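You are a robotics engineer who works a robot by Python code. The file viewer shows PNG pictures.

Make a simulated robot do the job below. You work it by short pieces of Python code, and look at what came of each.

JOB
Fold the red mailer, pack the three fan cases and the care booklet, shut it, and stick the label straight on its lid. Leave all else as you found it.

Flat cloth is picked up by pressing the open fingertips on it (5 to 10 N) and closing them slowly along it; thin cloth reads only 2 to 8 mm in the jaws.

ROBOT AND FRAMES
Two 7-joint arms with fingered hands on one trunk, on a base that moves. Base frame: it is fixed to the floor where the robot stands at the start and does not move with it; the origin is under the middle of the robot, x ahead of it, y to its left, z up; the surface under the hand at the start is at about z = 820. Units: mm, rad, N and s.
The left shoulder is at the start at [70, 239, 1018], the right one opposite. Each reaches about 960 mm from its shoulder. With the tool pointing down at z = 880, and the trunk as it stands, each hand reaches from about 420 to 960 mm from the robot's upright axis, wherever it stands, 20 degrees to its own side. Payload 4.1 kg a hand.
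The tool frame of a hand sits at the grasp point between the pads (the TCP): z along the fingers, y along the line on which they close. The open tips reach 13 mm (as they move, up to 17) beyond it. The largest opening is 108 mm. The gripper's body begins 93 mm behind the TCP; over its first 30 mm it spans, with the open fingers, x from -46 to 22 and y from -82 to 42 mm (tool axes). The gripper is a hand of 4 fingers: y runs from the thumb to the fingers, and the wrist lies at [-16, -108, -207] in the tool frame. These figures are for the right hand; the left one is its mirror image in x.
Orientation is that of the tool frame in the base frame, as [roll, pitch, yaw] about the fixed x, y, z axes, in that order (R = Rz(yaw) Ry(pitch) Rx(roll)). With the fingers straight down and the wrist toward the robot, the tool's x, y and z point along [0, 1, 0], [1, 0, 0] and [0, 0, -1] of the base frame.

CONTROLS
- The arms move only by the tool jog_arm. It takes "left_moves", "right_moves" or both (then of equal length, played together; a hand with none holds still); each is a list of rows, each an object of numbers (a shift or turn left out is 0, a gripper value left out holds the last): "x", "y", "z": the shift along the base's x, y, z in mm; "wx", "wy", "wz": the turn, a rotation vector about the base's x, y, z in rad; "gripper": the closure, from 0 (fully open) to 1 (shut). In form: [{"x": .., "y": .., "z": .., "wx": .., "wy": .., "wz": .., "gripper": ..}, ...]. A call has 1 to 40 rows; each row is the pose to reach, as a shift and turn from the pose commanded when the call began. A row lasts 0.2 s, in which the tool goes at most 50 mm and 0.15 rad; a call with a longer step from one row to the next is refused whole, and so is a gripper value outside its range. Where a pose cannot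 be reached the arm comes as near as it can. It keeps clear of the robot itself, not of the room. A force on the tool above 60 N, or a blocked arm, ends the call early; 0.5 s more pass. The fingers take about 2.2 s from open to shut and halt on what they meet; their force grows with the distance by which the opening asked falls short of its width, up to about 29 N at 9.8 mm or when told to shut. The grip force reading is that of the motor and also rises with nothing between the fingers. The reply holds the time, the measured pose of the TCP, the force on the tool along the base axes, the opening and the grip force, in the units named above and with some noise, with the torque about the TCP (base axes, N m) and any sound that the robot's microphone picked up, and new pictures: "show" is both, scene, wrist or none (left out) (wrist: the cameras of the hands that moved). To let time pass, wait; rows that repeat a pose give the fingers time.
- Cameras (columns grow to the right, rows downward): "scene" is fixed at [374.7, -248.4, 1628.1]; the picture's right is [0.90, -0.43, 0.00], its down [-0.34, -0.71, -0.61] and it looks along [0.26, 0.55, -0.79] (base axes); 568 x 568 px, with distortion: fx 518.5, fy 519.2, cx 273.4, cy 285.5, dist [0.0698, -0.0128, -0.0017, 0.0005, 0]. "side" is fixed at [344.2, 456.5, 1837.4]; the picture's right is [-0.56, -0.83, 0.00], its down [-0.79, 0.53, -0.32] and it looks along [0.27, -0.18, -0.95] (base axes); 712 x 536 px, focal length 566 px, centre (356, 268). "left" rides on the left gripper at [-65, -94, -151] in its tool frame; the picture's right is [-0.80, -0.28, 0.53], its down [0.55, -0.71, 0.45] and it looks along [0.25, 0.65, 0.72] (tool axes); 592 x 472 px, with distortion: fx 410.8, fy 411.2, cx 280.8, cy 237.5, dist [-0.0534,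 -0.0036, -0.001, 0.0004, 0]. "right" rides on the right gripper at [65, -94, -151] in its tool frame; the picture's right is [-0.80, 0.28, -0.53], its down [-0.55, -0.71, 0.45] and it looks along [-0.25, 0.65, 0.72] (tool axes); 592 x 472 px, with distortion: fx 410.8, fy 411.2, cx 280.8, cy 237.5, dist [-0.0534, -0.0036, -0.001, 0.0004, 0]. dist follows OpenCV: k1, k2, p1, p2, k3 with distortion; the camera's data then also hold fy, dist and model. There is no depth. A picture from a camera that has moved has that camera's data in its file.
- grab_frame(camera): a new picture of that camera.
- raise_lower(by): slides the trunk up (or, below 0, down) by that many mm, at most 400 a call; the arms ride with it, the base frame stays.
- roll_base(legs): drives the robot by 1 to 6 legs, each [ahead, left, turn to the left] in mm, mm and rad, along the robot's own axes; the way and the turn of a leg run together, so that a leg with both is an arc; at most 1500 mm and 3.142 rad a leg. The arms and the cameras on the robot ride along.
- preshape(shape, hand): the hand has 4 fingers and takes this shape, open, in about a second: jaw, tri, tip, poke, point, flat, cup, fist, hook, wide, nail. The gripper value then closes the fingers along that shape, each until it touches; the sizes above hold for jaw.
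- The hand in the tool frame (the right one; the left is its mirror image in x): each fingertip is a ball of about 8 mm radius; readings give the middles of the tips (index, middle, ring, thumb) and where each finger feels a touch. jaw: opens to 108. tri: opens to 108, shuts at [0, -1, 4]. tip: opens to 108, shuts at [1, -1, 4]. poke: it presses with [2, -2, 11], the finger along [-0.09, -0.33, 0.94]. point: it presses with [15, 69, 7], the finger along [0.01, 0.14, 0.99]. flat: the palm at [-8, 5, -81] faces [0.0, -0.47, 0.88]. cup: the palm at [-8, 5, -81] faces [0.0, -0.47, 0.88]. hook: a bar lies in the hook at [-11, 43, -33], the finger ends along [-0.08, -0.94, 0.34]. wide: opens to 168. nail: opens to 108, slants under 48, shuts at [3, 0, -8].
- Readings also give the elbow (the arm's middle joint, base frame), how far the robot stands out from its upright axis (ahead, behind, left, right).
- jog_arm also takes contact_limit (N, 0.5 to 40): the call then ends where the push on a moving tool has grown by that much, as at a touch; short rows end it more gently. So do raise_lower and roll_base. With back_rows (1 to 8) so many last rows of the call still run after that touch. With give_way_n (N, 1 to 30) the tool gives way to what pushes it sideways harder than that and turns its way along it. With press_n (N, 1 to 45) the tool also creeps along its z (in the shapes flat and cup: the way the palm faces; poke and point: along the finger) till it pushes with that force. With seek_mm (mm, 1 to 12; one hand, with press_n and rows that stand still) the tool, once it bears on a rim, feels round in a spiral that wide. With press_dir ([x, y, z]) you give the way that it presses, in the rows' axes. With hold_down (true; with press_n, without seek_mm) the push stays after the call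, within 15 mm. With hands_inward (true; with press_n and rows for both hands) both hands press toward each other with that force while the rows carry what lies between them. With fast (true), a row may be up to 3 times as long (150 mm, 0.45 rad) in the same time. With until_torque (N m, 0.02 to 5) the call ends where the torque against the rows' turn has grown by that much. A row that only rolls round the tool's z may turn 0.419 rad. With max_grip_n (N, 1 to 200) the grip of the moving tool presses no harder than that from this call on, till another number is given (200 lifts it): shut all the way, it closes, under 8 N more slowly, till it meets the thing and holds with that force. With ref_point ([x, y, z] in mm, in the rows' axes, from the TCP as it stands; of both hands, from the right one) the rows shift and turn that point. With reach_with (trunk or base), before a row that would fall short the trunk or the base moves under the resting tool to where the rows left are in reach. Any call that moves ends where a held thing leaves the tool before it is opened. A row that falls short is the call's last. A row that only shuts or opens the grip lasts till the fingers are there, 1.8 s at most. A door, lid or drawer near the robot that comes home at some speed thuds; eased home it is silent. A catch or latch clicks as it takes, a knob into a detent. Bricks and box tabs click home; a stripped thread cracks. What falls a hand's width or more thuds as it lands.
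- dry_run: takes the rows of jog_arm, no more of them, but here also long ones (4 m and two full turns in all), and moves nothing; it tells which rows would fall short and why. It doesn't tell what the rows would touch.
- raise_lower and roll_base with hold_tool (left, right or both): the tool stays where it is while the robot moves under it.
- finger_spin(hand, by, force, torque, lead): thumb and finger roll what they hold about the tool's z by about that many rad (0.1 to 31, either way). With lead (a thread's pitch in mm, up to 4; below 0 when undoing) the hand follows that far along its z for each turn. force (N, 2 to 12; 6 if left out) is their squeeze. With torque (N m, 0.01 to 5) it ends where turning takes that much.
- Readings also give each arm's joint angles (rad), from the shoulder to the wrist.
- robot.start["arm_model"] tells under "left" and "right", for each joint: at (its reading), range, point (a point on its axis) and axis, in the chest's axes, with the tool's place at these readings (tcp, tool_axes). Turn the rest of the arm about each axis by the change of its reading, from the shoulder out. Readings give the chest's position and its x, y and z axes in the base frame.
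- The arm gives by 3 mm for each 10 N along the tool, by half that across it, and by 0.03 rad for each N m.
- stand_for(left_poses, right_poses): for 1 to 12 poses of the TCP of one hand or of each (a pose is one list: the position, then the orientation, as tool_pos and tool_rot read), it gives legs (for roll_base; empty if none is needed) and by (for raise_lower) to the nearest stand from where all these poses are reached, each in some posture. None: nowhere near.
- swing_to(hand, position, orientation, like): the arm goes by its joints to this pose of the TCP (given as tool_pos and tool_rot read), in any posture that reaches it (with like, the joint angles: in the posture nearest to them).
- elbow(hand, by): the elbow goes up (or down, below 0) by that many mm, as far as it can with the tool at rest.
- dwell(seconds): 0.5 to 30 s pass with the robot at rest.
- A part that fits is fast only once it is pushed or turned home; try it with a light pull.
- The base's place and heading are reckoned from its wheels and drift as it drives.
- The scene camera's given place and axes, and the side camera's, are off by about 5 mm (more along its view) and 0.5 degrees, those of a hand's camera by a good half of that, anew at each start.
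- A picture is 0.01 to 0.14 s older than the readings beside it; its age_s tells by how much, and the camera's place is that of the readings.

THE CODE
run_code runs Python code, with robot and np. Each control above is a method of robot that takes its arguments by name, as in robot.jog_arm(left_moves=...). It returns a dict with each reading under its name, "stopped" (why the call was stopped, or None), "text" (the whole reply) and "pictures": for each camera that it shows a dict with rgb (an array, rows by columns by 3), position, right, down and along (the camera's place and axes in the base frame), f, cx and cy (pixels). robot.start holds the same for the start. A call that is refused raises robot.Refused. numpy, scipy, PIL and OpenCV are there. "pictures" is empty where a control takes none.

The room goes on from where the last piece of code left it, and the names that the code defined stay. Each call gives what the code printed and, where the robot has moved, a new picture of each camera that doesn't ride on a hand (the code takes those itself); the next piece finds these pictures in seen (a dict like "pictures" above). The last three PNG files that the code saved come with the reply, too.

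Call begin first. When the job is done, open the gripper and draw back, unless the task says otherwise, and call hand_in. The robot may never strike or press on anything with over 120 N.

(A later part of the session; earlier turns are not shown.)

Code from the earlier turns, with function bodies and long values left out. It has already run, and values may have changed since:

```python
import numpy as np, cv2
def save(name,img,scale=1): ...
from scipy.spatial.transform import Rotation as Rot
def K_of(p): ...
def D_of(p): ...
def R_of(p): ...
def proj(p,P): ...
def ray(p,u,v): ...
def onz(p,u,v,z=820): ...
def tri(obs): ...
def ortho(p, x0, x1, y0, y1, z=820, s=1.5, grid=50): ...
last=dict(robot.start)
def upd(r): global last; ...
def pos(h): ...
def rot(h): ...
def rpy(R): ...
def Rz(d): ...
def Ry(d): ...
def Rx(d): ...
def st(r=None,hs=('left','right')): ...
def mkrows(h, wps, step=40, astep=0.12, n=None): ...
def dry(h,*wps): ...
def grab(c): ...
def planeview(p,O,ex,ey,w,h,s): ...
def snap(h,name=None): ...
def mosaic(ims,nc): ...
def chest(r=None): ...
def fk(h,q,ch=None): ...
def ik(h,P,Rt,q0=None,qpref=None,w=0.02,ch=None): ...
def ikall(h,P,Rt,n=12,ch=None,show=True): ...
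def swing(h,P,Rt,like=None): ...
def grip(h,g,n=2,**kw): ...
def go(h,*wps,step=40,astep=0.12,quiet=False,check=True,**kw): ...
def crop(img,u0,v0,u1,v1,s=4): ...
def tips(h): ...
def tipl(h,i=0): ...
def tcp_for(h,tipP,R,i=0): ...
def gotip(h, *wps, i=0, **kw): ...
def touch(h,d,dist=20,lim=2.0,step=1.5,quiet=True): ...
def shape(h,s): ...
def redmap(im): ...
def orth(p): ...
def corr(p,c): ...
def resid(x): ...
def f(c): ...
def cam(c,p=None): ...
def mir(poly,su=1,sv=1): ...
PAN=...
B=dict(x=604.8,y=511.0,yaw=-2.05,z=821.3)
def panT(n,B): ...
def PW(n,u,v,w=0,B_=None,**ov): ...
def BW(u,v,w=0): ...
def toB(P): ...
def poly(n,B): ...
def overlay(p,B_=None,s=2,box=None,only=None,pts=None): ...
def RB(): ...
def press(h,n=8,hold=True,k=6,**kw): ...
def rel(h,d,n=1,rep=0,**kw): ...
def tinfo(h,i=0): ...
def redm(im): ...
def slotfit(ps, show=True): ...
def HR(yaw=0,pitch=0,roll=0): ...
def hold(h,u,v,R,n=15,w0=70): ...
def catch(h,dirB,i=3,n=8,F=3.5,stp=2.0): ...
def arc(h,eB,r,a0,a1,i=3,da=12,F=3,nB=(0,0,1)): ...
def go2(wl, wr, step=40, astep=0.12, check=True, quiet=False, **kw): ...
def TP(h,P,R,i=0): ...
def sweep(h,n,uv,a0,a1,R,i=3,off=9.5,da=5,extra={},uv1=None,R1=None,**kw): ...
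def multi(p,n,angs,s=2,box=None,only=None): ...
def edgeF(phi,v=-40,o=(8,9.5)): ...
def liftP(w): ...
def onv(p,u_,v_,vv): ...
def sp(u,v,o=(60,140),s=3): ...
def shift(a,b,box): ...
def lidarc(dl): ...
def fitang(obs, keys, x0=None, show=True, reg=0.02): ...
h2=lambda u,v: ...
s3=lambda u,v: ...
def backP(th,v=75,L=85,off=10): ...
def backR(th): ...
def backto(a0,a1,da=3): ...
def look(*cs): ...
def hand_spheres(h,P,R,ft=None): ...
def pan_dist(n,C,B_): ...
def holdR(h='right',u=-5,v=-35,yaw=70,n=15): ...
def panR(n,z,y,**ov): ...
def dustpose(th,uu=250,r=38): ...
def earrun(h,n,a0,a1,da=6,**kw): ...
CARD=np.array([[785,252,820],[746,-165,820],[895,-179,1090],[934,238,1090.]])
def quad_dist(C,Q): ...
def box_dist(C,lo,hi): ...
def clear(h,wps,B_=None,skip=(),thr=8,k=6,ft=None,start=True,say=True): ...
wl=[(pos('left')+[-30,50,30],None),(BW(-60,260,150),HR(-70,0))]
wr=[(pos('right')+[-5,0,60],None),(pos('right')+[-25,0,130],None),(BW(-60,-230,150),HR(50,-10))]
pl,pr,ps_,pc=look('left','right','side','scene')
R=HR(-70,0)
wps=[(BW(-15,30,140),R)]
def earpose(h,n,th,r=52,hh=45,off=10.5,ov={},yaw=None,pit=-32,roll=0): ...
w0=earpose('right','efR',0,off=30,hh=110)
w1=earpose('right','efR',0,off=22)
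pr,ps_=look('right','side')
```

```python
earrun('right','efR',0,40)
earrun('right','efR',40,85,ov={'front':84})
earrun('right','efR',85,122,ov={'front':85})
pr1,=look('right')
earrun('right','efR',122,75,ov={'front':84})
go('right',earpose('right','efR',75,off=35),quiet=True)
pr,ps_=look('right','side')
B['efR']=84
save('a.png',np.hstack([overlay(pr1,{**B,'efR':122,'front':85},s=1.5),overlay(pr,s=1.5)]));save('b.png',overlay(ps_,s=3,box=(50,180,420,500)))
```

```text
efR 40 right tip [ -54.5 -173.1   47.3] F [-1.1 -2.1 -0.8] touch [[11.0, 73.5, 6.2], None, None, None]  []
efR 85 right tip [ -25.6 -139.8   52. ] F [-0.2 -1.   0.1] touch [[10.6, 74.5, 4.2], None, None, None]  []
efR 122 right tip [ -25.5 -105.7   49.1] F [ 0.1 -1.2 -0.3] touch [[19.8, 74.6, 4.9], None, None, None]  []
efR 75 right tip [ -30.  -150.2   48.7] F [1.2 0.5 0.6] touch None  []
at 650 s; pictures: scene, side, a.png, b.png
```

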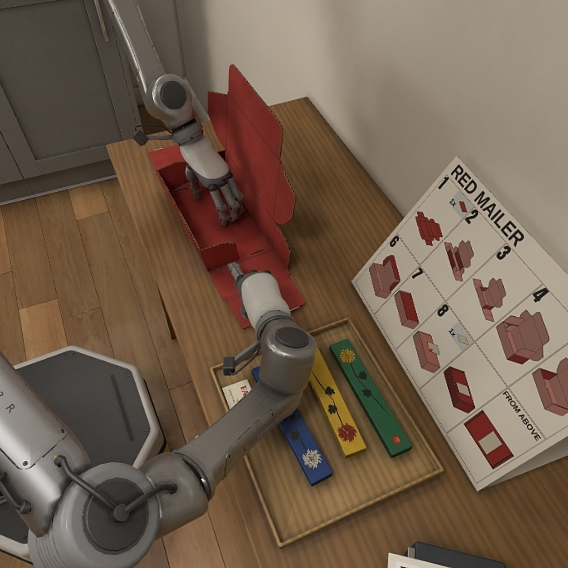

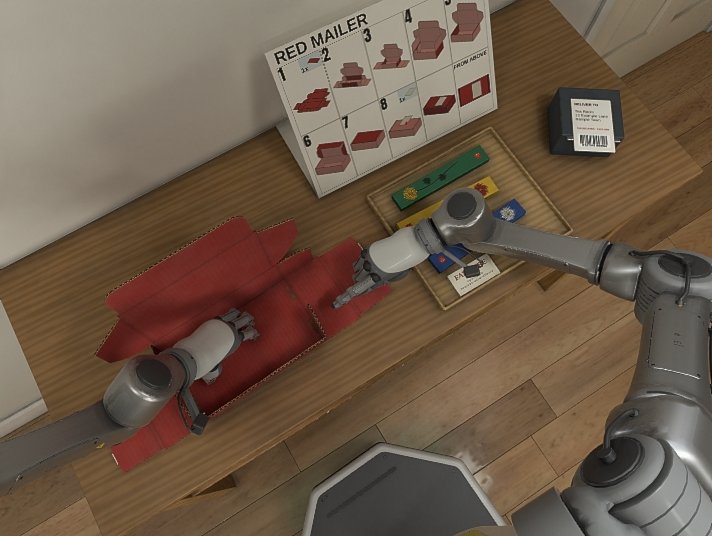

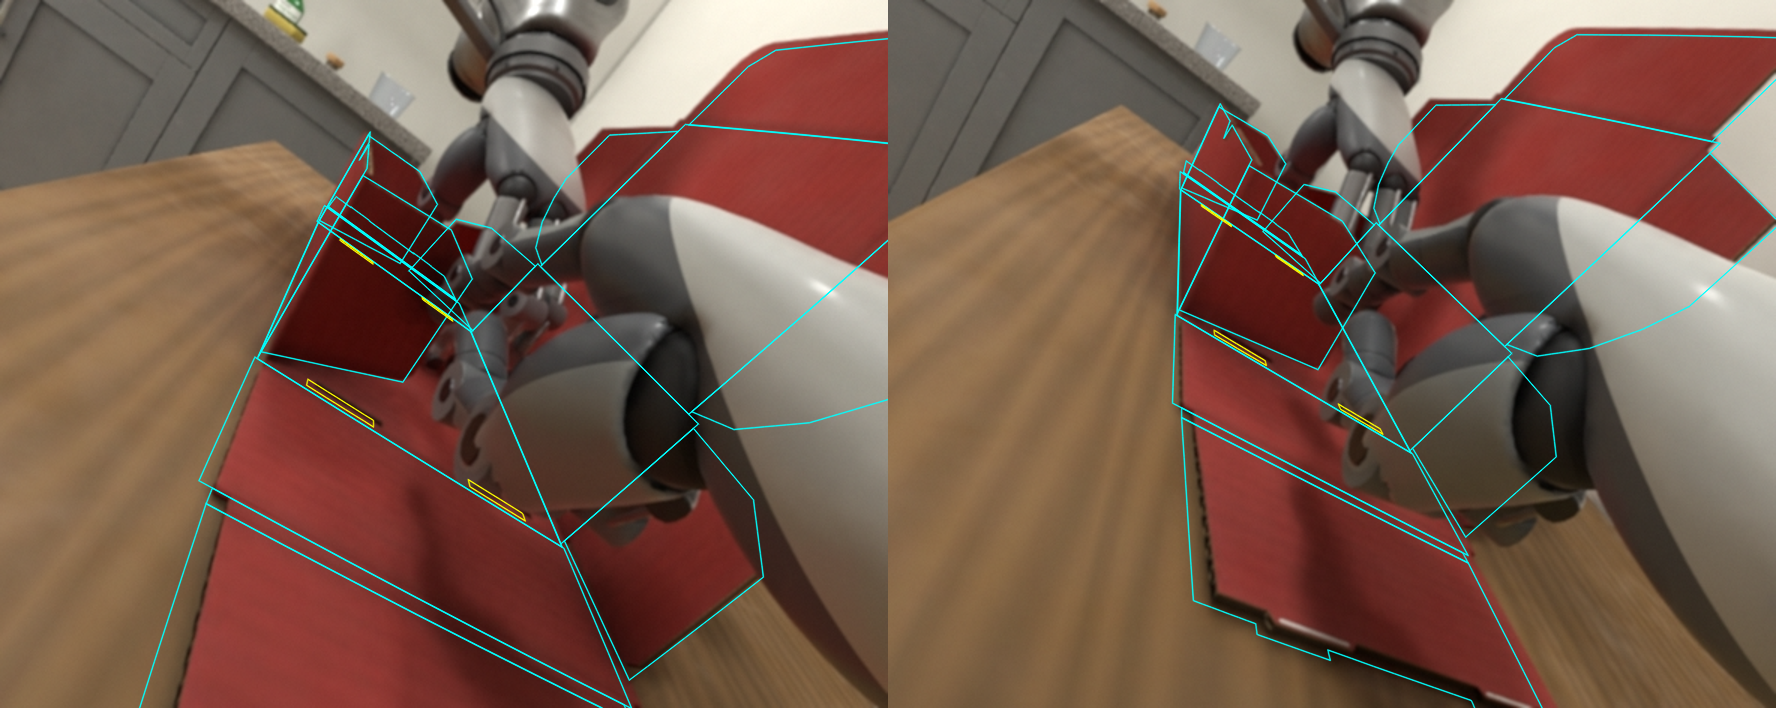

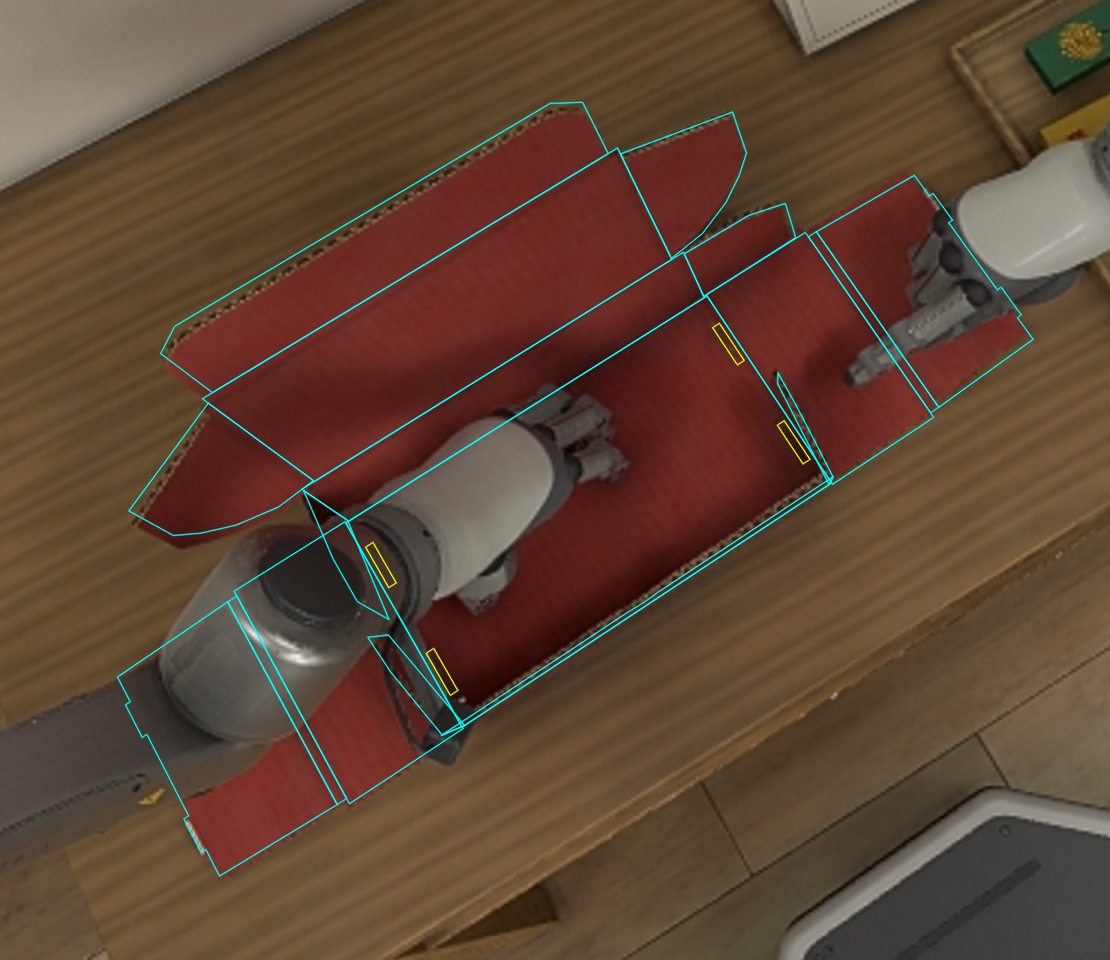

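```python
B['front']=85;B['efR']=85
wa=TP('right',BW(-20,-222,52),HR(80,-30),0)
w1=earpose('right','ebR',0,r=92,off=22,yaw=-85,hh=48);w2=earpose('right','ebR',0,off=20,yaw=-92)
res=clear('right',[wa,w1,w2],thr=25)
dry('right',wa,w1,w2,*[earpose('right','ebR',a,yaw=np.interp(a,[0,60,125],[-92,-90,-70])) for a in range(0,121,20)])
for w in [w1,w2]:
    q,e,a,pts=ik('right',*w);print(q.round(2),round(e,1),pts[3].round(),pts[5].round(),quad_dist(pts[3:6],CARD).round())
```

```text
clear right {'tray': (23.9, 'f2', 2.0), 'ebR': (9.5, 'f0', 3.0), 'card': (-5.0, 'wrist', 3.0)}
every row is in reach
right fingertips at the last pose, as now bent (base frame): [[638.0, 415.0, 870.0], [633.0, 315.0, 882.0], [646.0, 304.0, 886.0], [628.0, 371.0, 877.0]]
[ 0.78  0.82 -1.22  0.81 -0.34  1.23  1.07] 0.0 [ 412.   31. 1077.] [722.  46. 949.] [432. 323. 101.]
[ 0.87  0.73 -1.35  0.7  -0.3   1.31  1.03] 0.0 [ 443.   68. 1079.] [751.  89. 947.] [409. 299.  78.]
at 650 s; pictures: scene, side
```

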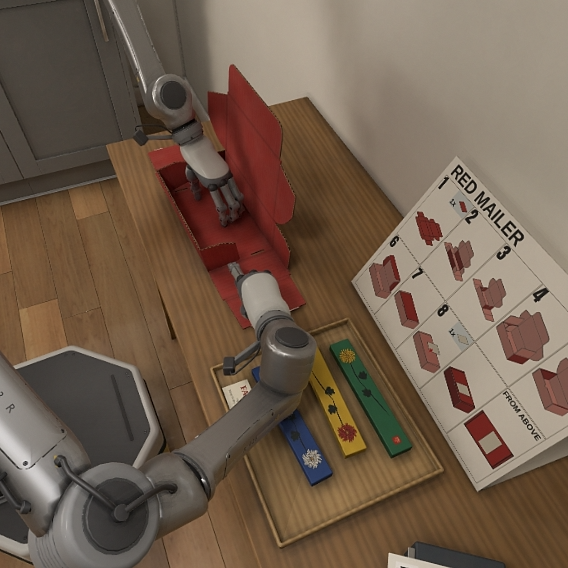

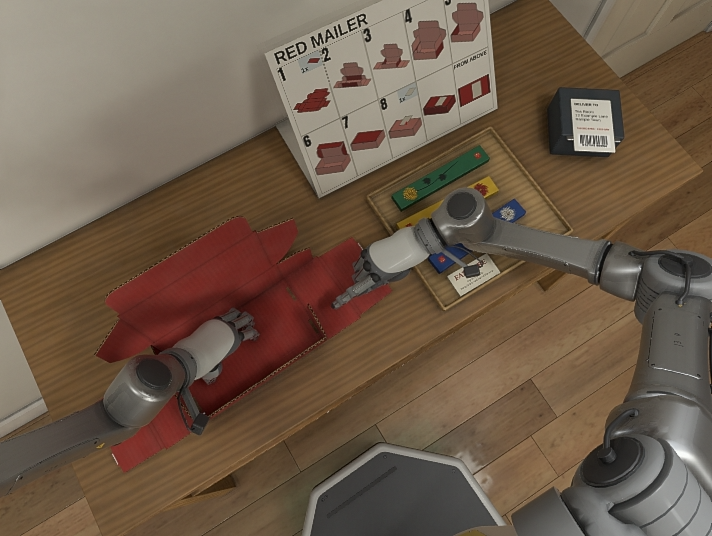

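```python
w1=earpose('right','ebR',0,r=92,off=22,yaw=-80,hh=48);w2=earpose('right','ebR',0,off=20,yaw=-82)
res=clear('right',[wa,w1,w2],thr=25)
go('right',wa,w1,step=25);pr1,=look('right')
go('right',w2,step=15);tinfo('right')
pr,ps_=look('right','side')
save('a.png',np.hstack([overlay(pr1,s=1.5),overlay(pr,s=1.5)]));save('b.png',overlay(ps_,s=3,box=(150,100,520,420)))
```

```text
clear right {'tray': (22.1, 'f2', 2.0), 'ebR': (8.4, 'f0', 3.0)}
t 652.3 stopped: None sound: []
  right [716.9 246.5 832.3] [147.9  -0.1 170.2] F [0.4, -0.5, 0.3] gap 0.0 gf 0.1
t 654.0 stopped: None sound: []
  right [717.7 286.9 826.4] [147.9  -0.1 172.2] F [0.5, 1.1, -0.3] gap 0.0 gf 0.1
right tip [  97.  -177.9   41.3] F [ 0.5  1.1 -0.3] touch None  []
at 655 s; pictures: scene, side, a.png, b.png
```

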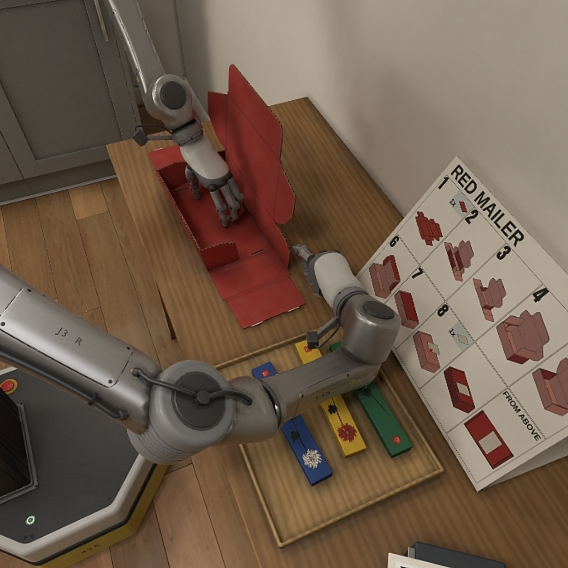

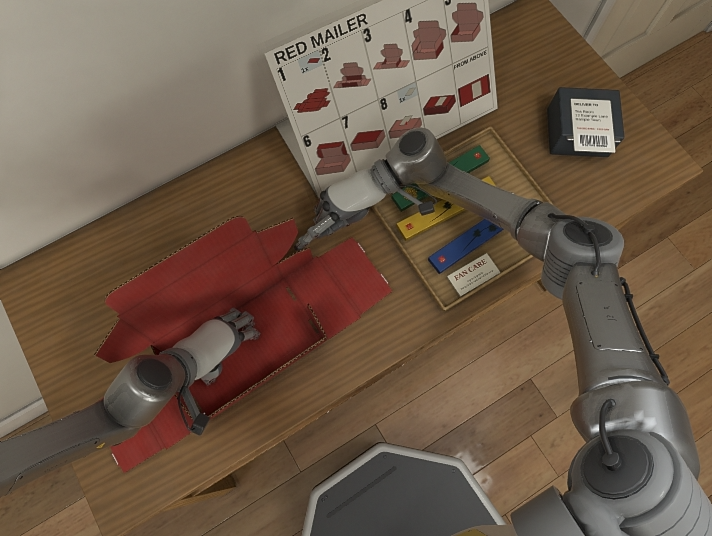

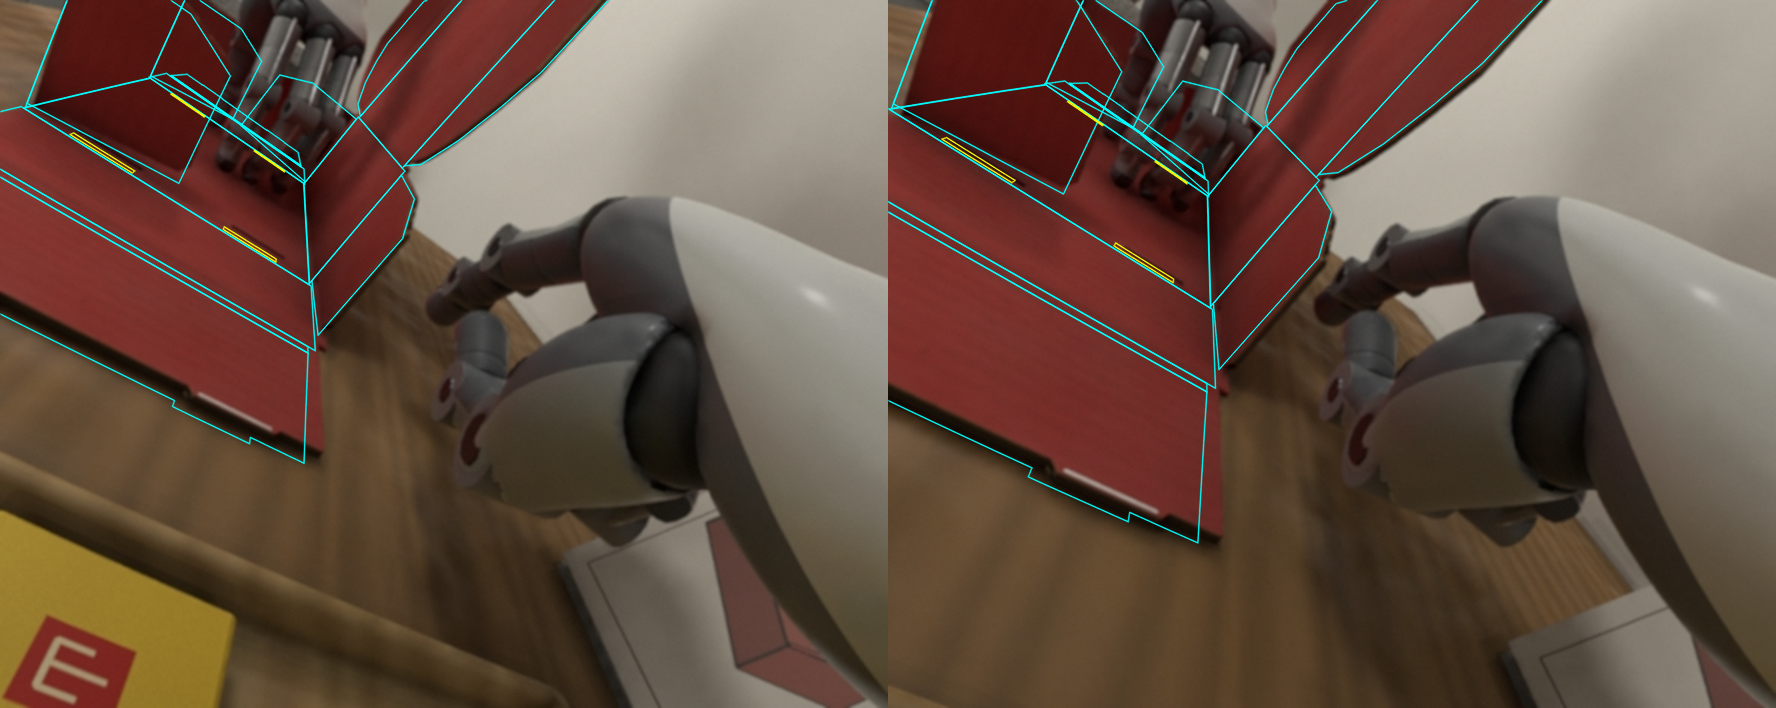

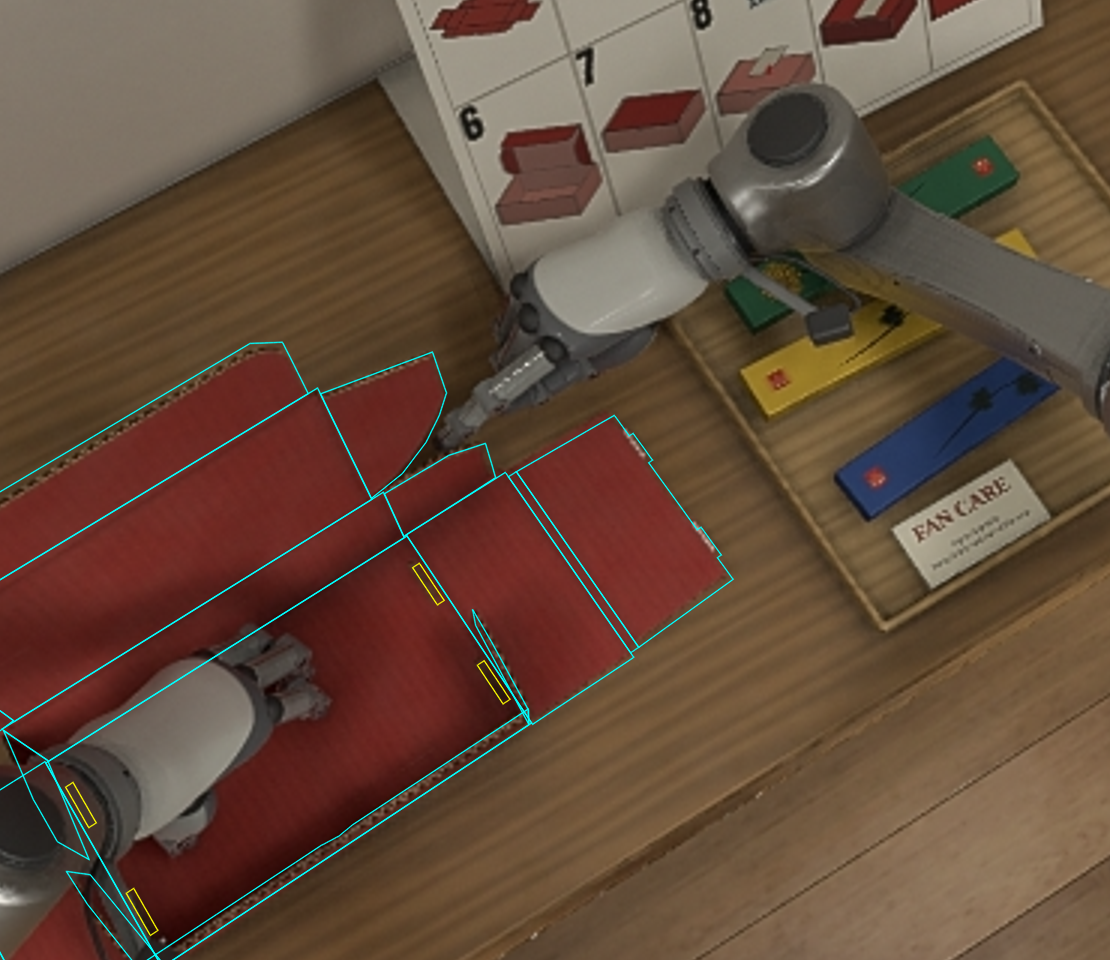

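```python
earrun('right','ebR',0,40,yaw=-82,ov={'back':86})
earrun('right','ebR',40,85,yaw=-82,ov={'back':87})
earrun('right','ebR',85,122,yaw=-76,ov={'back':87})
pr1,=look('right')
earrun('right','ebR',122,75,yaw=-78,ov={'back':87})
go('right',earpose('right','ebR',75,off=40,yaw=-78),quiet=True)
pr,ps_=look('right','side')
B['ebR']=84
save('a.png',np.hstack([overlay(pr1,{**B,'ebR':122,'back':87},s=1.5),overlay(pr,s=1.5)]));save('b.png',overlay(ps_,s=3,box=(50,180,420,500)))
```

```text
ebR 40 right tip [  46.4 -171.8   49.7] F [ 1.6 -0.3 -0.5] touch [[21.0, 73.8, 4.8], None, None, None]  []
ebR 85 right tip [  24.7 -139.7   44.3] F [ 0.1 -1.9 -0.9] touch [[21.1, 72.9, 6.3], None, None, None]  []
ebR 122 right tip [  22.8 -107.4   48.3] F [-0.7 -0.7  1. ] touch [[11.3, 75.4, 4.9], None, None, None]  []
ebR 75 right tip [  27.3 -148.9   46.7] F [ 0.2  0.7 -0.4] touch None  []
at 665 s; pictures: scene, side, a.png, b.png
```

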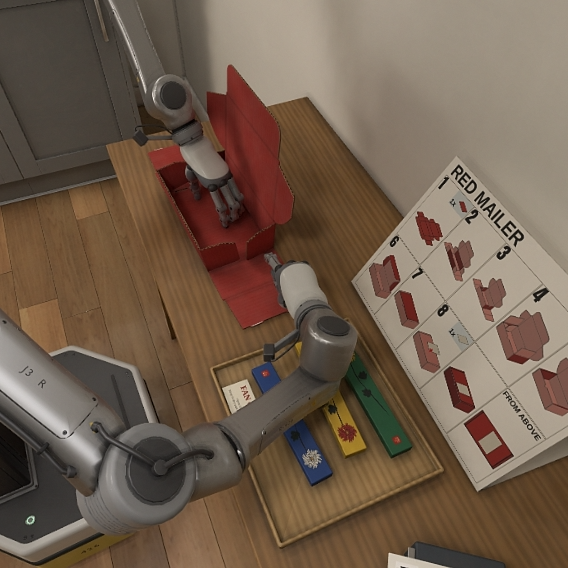

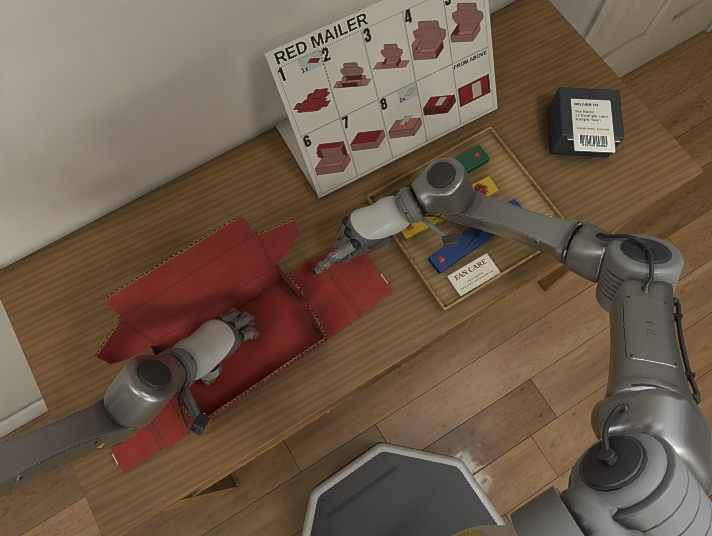

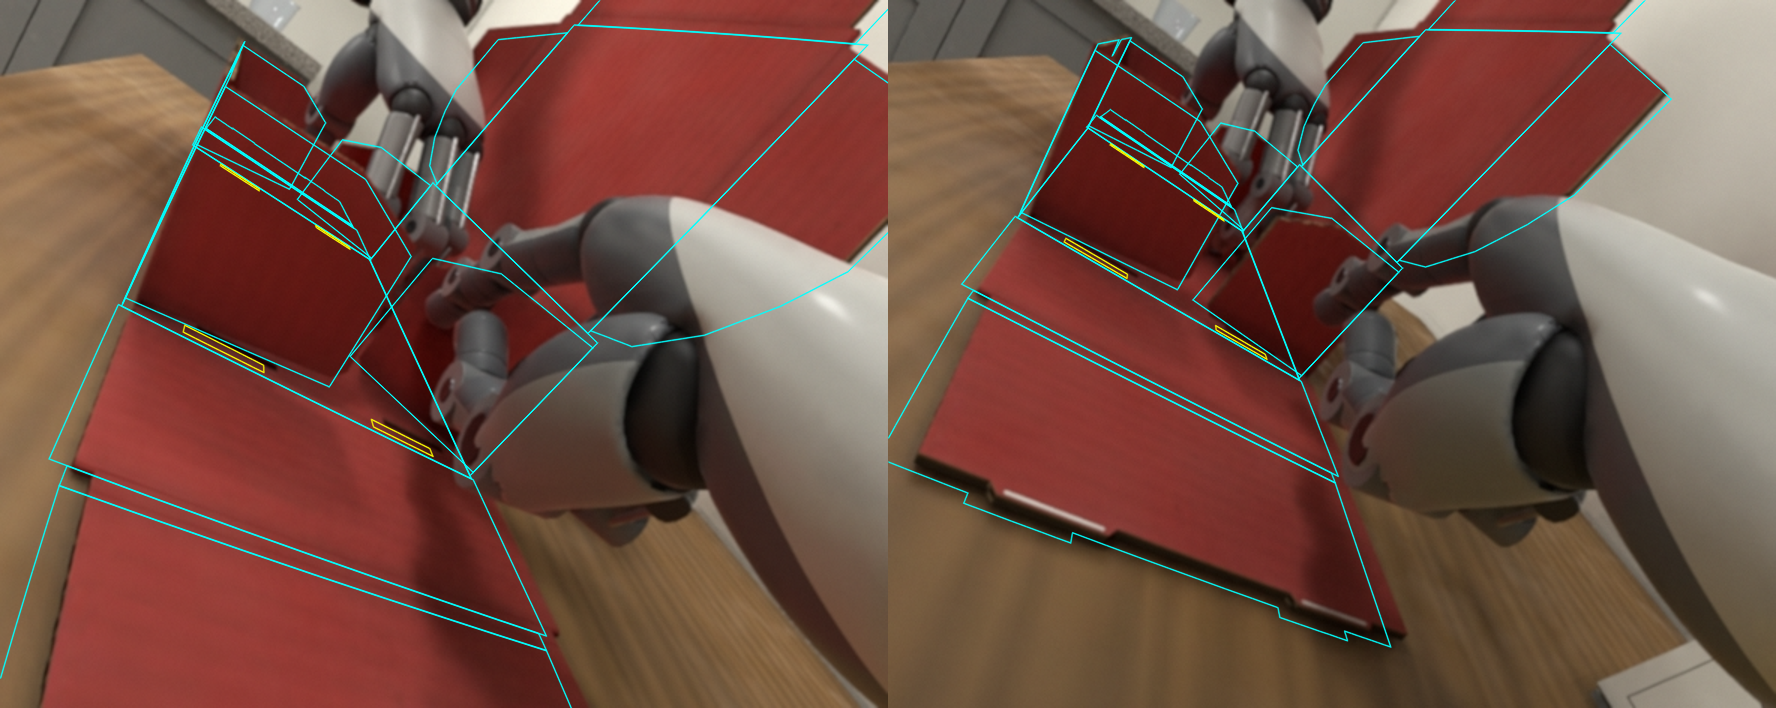

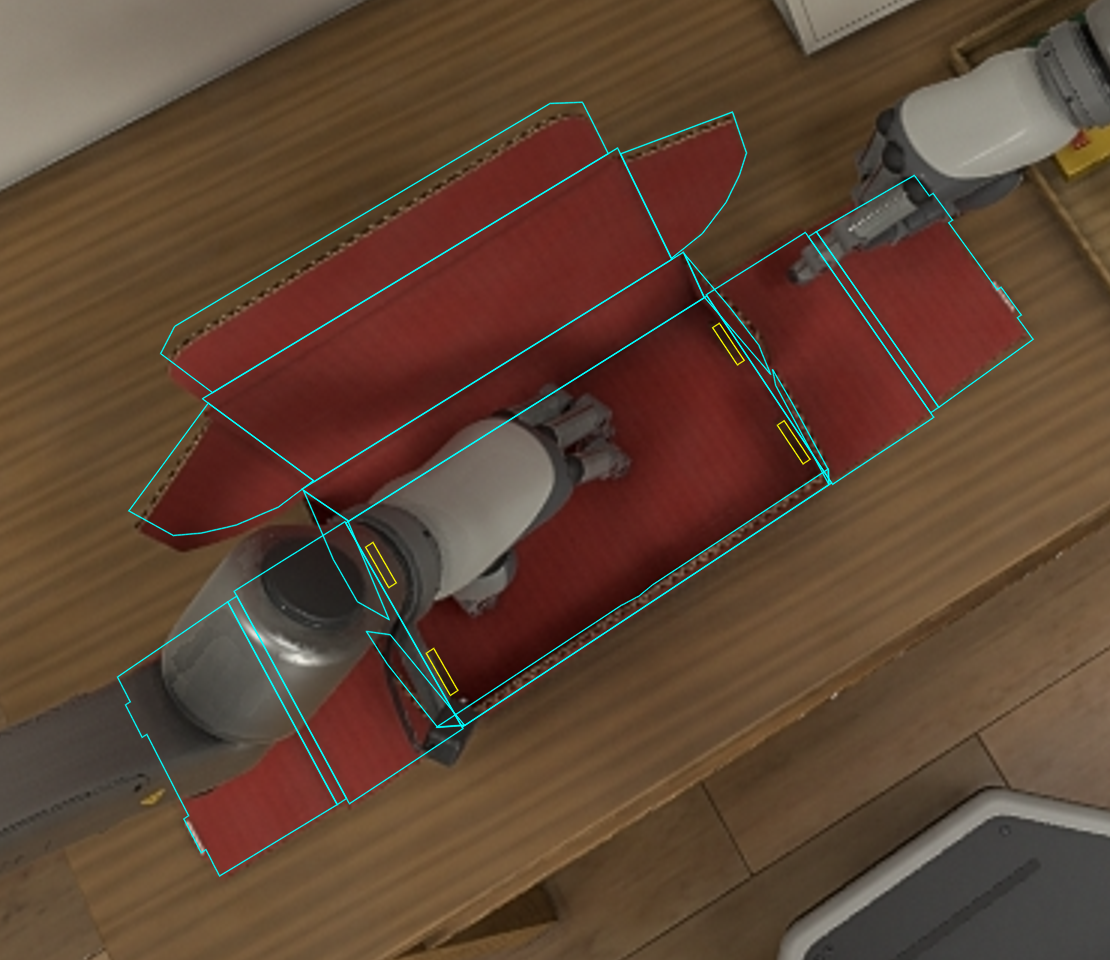

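```python
B.update(front=82.5,back=86,ebR=83,efR=85)
wr=[TP('right',BW(10,-215,90),HR(80,-25),0),(BW(-10,-275,90),HR(88,-8))]
clear('right',wr);go('right',*wr,step=30)
shape('right','nail');grip('right',0.6);print(last['right_fingertips'],last['right_finger_gap'])
rel('left',[0,0,15],n=3);grip('left',0.35);print(last['left_fingertips'])
wl=[(BW(-8,58,24),HR(-72,0))];clear('left',wl,skip=('floor',));go('left',*wl,step=15,quiet=True)
touch('left',[0,0,-1],18,lim=3);r=press('left',22);print(toB(tips('left')).round(0).tolist(),r['left_wrist_force'])
pr,pl,ps_=look('right','left','side')
save('a.png',np.hstack([overlay(pl,s=1.5),overlay(pr,s=1.5)]));save('b.png',overlay(ps_,s=3,box=(50,180,420,500)))
```

```text
clear right {}
t 666.6 stopped: None sound: []
  right [602.1 247.3 910.8] [172.    0.4 178.2] F [0.1, 1.1, -0.3] gap 0.0 gf 0.0
[[0.9, 29.0, -8.4], [-8.8, -3.7, -50.9], [-26.8, -8.3, -59.5], [-1.8, -28.9, -9.1]] 42.6
[[-9.3, 42.6, 3.9], [9.9, 42.9, 3.3], [26.6, 43.0, -0.1], [4.3, -42.0, 2.9]]
clear left {}
[[-2.0, 13.0, 9.0], [16.0, 19.0, 9.0], [32.0, 24.0, 13.0], [-16.0, 100.0, 10.0]] [-2.4, 1.1, 21.1]
at 679 s; pictures: scene, side, a.png, b.png
```

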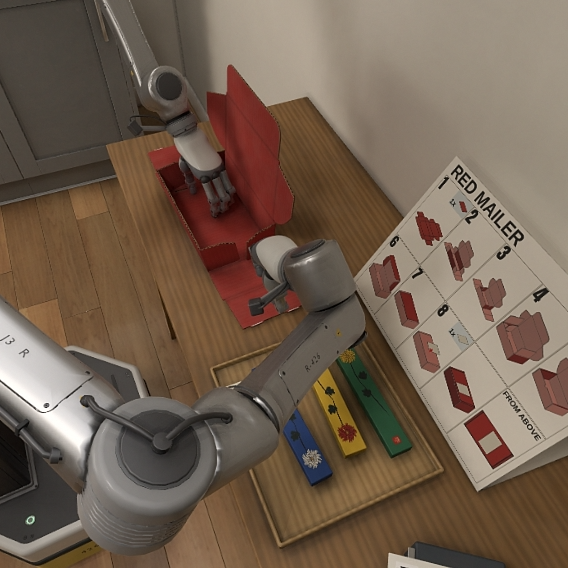

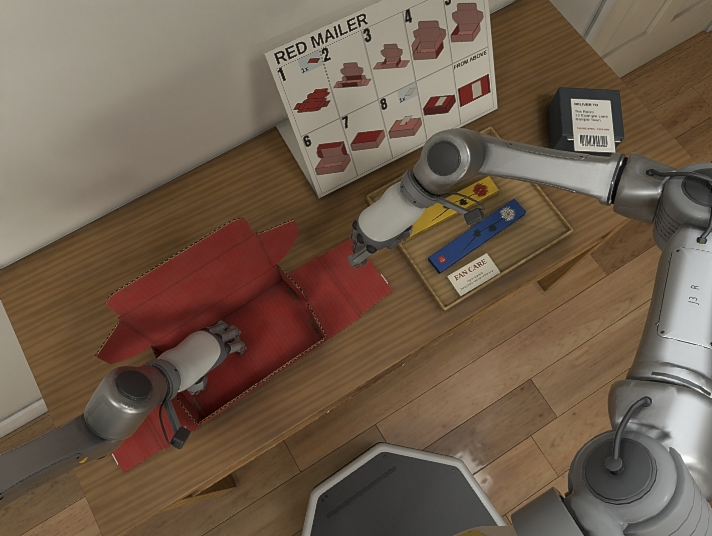

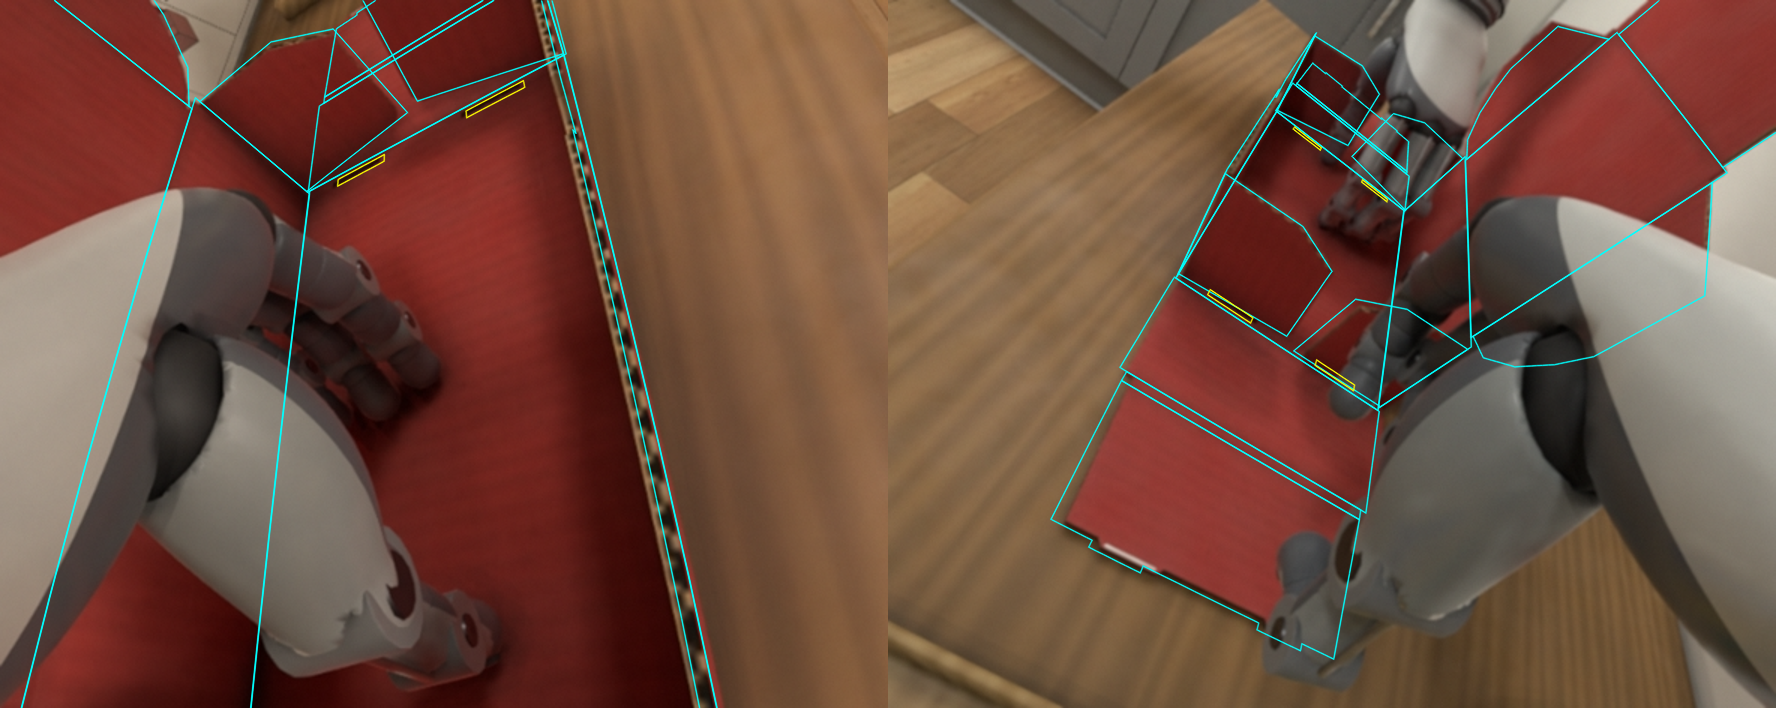

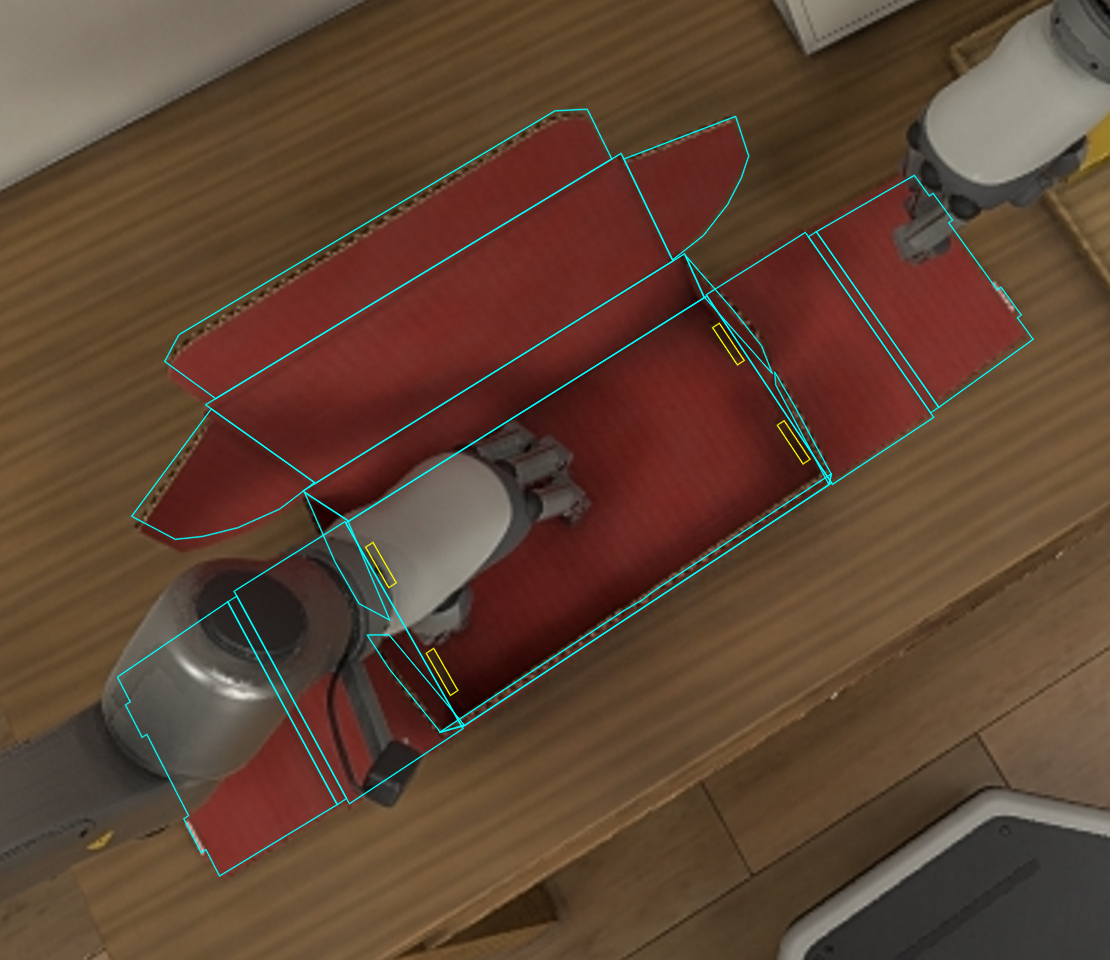

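```python
B.update(x=614.0,y=524.3,yaw=0.8)
R=HR(90,-8)
w=[TP('right',BW(0,-296,30),R,3),TP('right',BW(0,-296,13),R,3)]
clear('right',w,thr=20);go('right',*w,step=20,quiet=True)
r=touch('right',[0,0,-1],12,lim=2,step=1);tinfo('right',3);print(toB(tips('right')).round(1),last['right_elbow'])
catch('right',[0,1,0],n=8,F=3.5)
print(last['right_touch'])
pr,=look('right');print(last['right_mean force']);save('a.png',overlay(pr,s=2))
```

```text
clear right {'iR': (10.7, 'tip3', 2.0), 'table': (6.3, 'tip3', 2.0)}
right tip [  -2.4 -298.2    7.7] F [1.  0.2 1.6] touch [None, None, None, [3.5, -26.2, -0.2]] stopped in row 8 (right hand): the force on the tool changed by as much as was asked; the commanded pose now lies on the row's line, as far along as the tool got []
[[  -3.8 -238.9   14.9]
 [   5.7 -276.7   50.5]
 [  24.1 -282.    60.5]
 [  -2.4 -298.2    7.7]] [357.4, -37.6, 1120.5]
right tip [  -0.4 -284.9    8.7] F [ 0.2 -3.8  3. ] touch [None, None, None, [-0.5, -27.2, 0.3]]  []
[None, None, None, [-0.5, -27.2, 0.3]]
[-0.39, -4.35, 2.45]
at 691 s; pictures: scene, side, a.png
```

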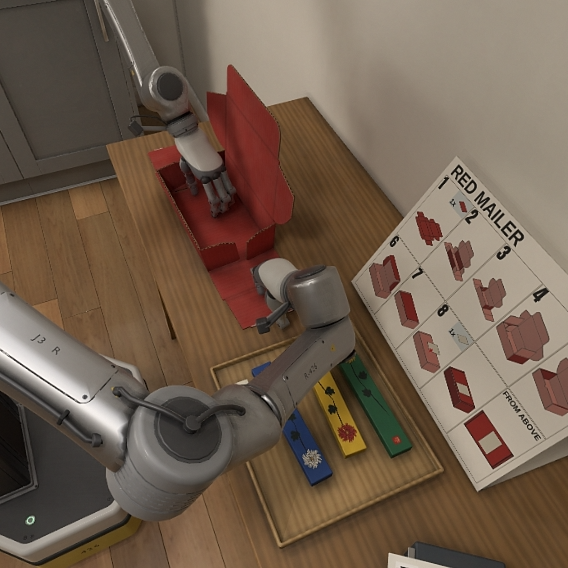

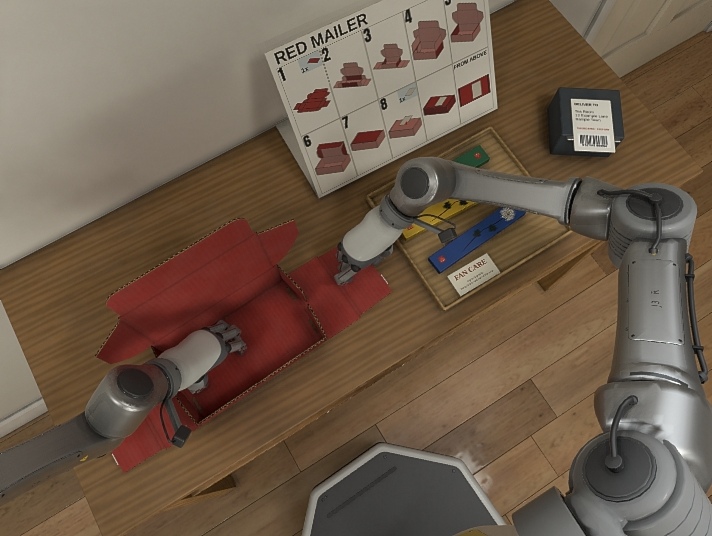

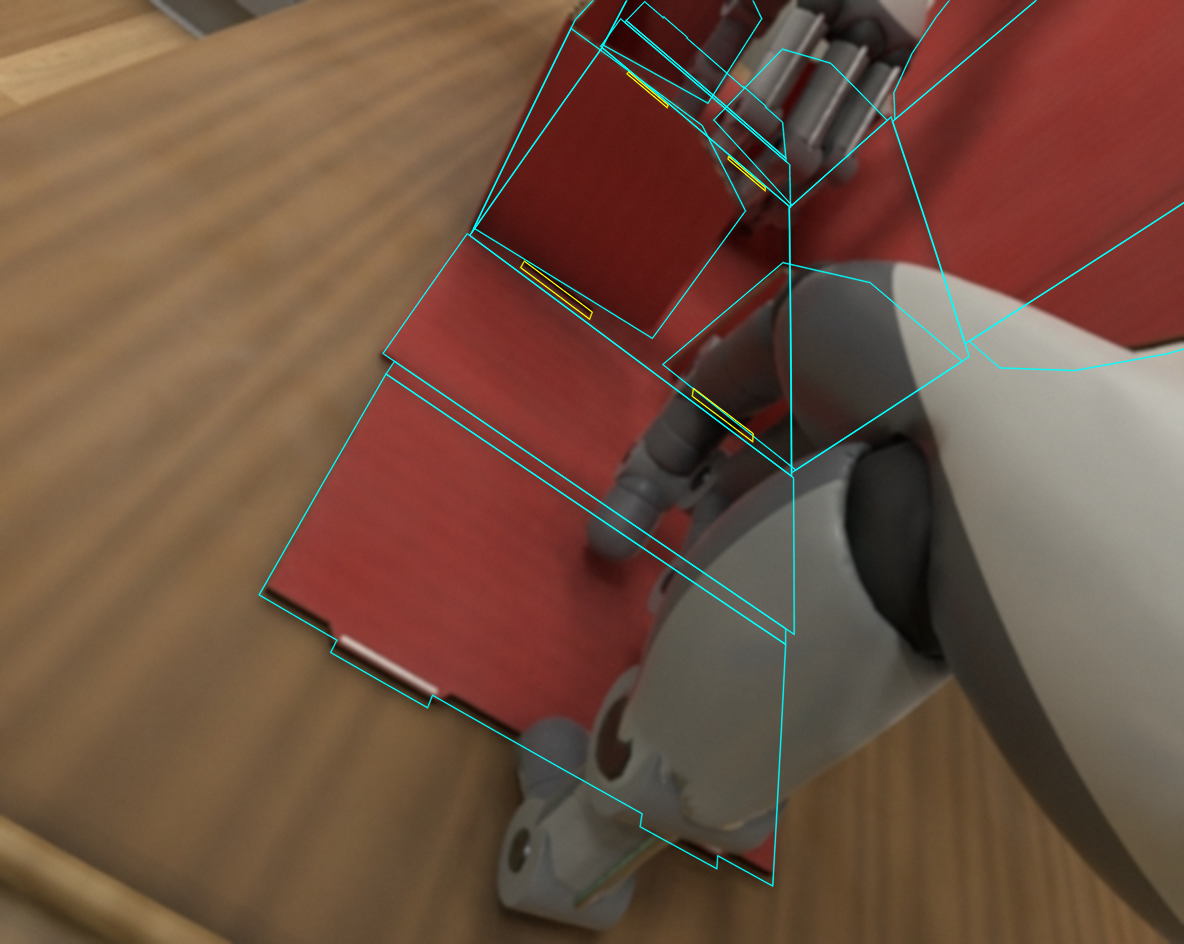

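```python
arc('right',[0,-1,0],100,0,10,da=5,F=4)
pr,pc=look('right','scene');print(last['right_mean force'],last['right_touch']);save('a.png',overlay(pr,s=2));save('b.png',overlay(pc,s=4,box=(150,180,380,380)))
```

```text
5 right tip [  -0.4 -284.3   16.3] F [ 1.3 -4.6  0.2] touch [None, None, None, [-5.1, -25.4, -0.4]]  []
10 right tip [  -1.7 -282.7   26.6] F [-0.1 -5.1  0.4] touch [None, None, None, [-5.0, -23.3, -0.3]]  []
[0.26, -4.81, 0.83] [None, None, None, [-6.4, -24.1, 0.1]]
at 695 s; pictures: scene, side, a.png, b.png
```

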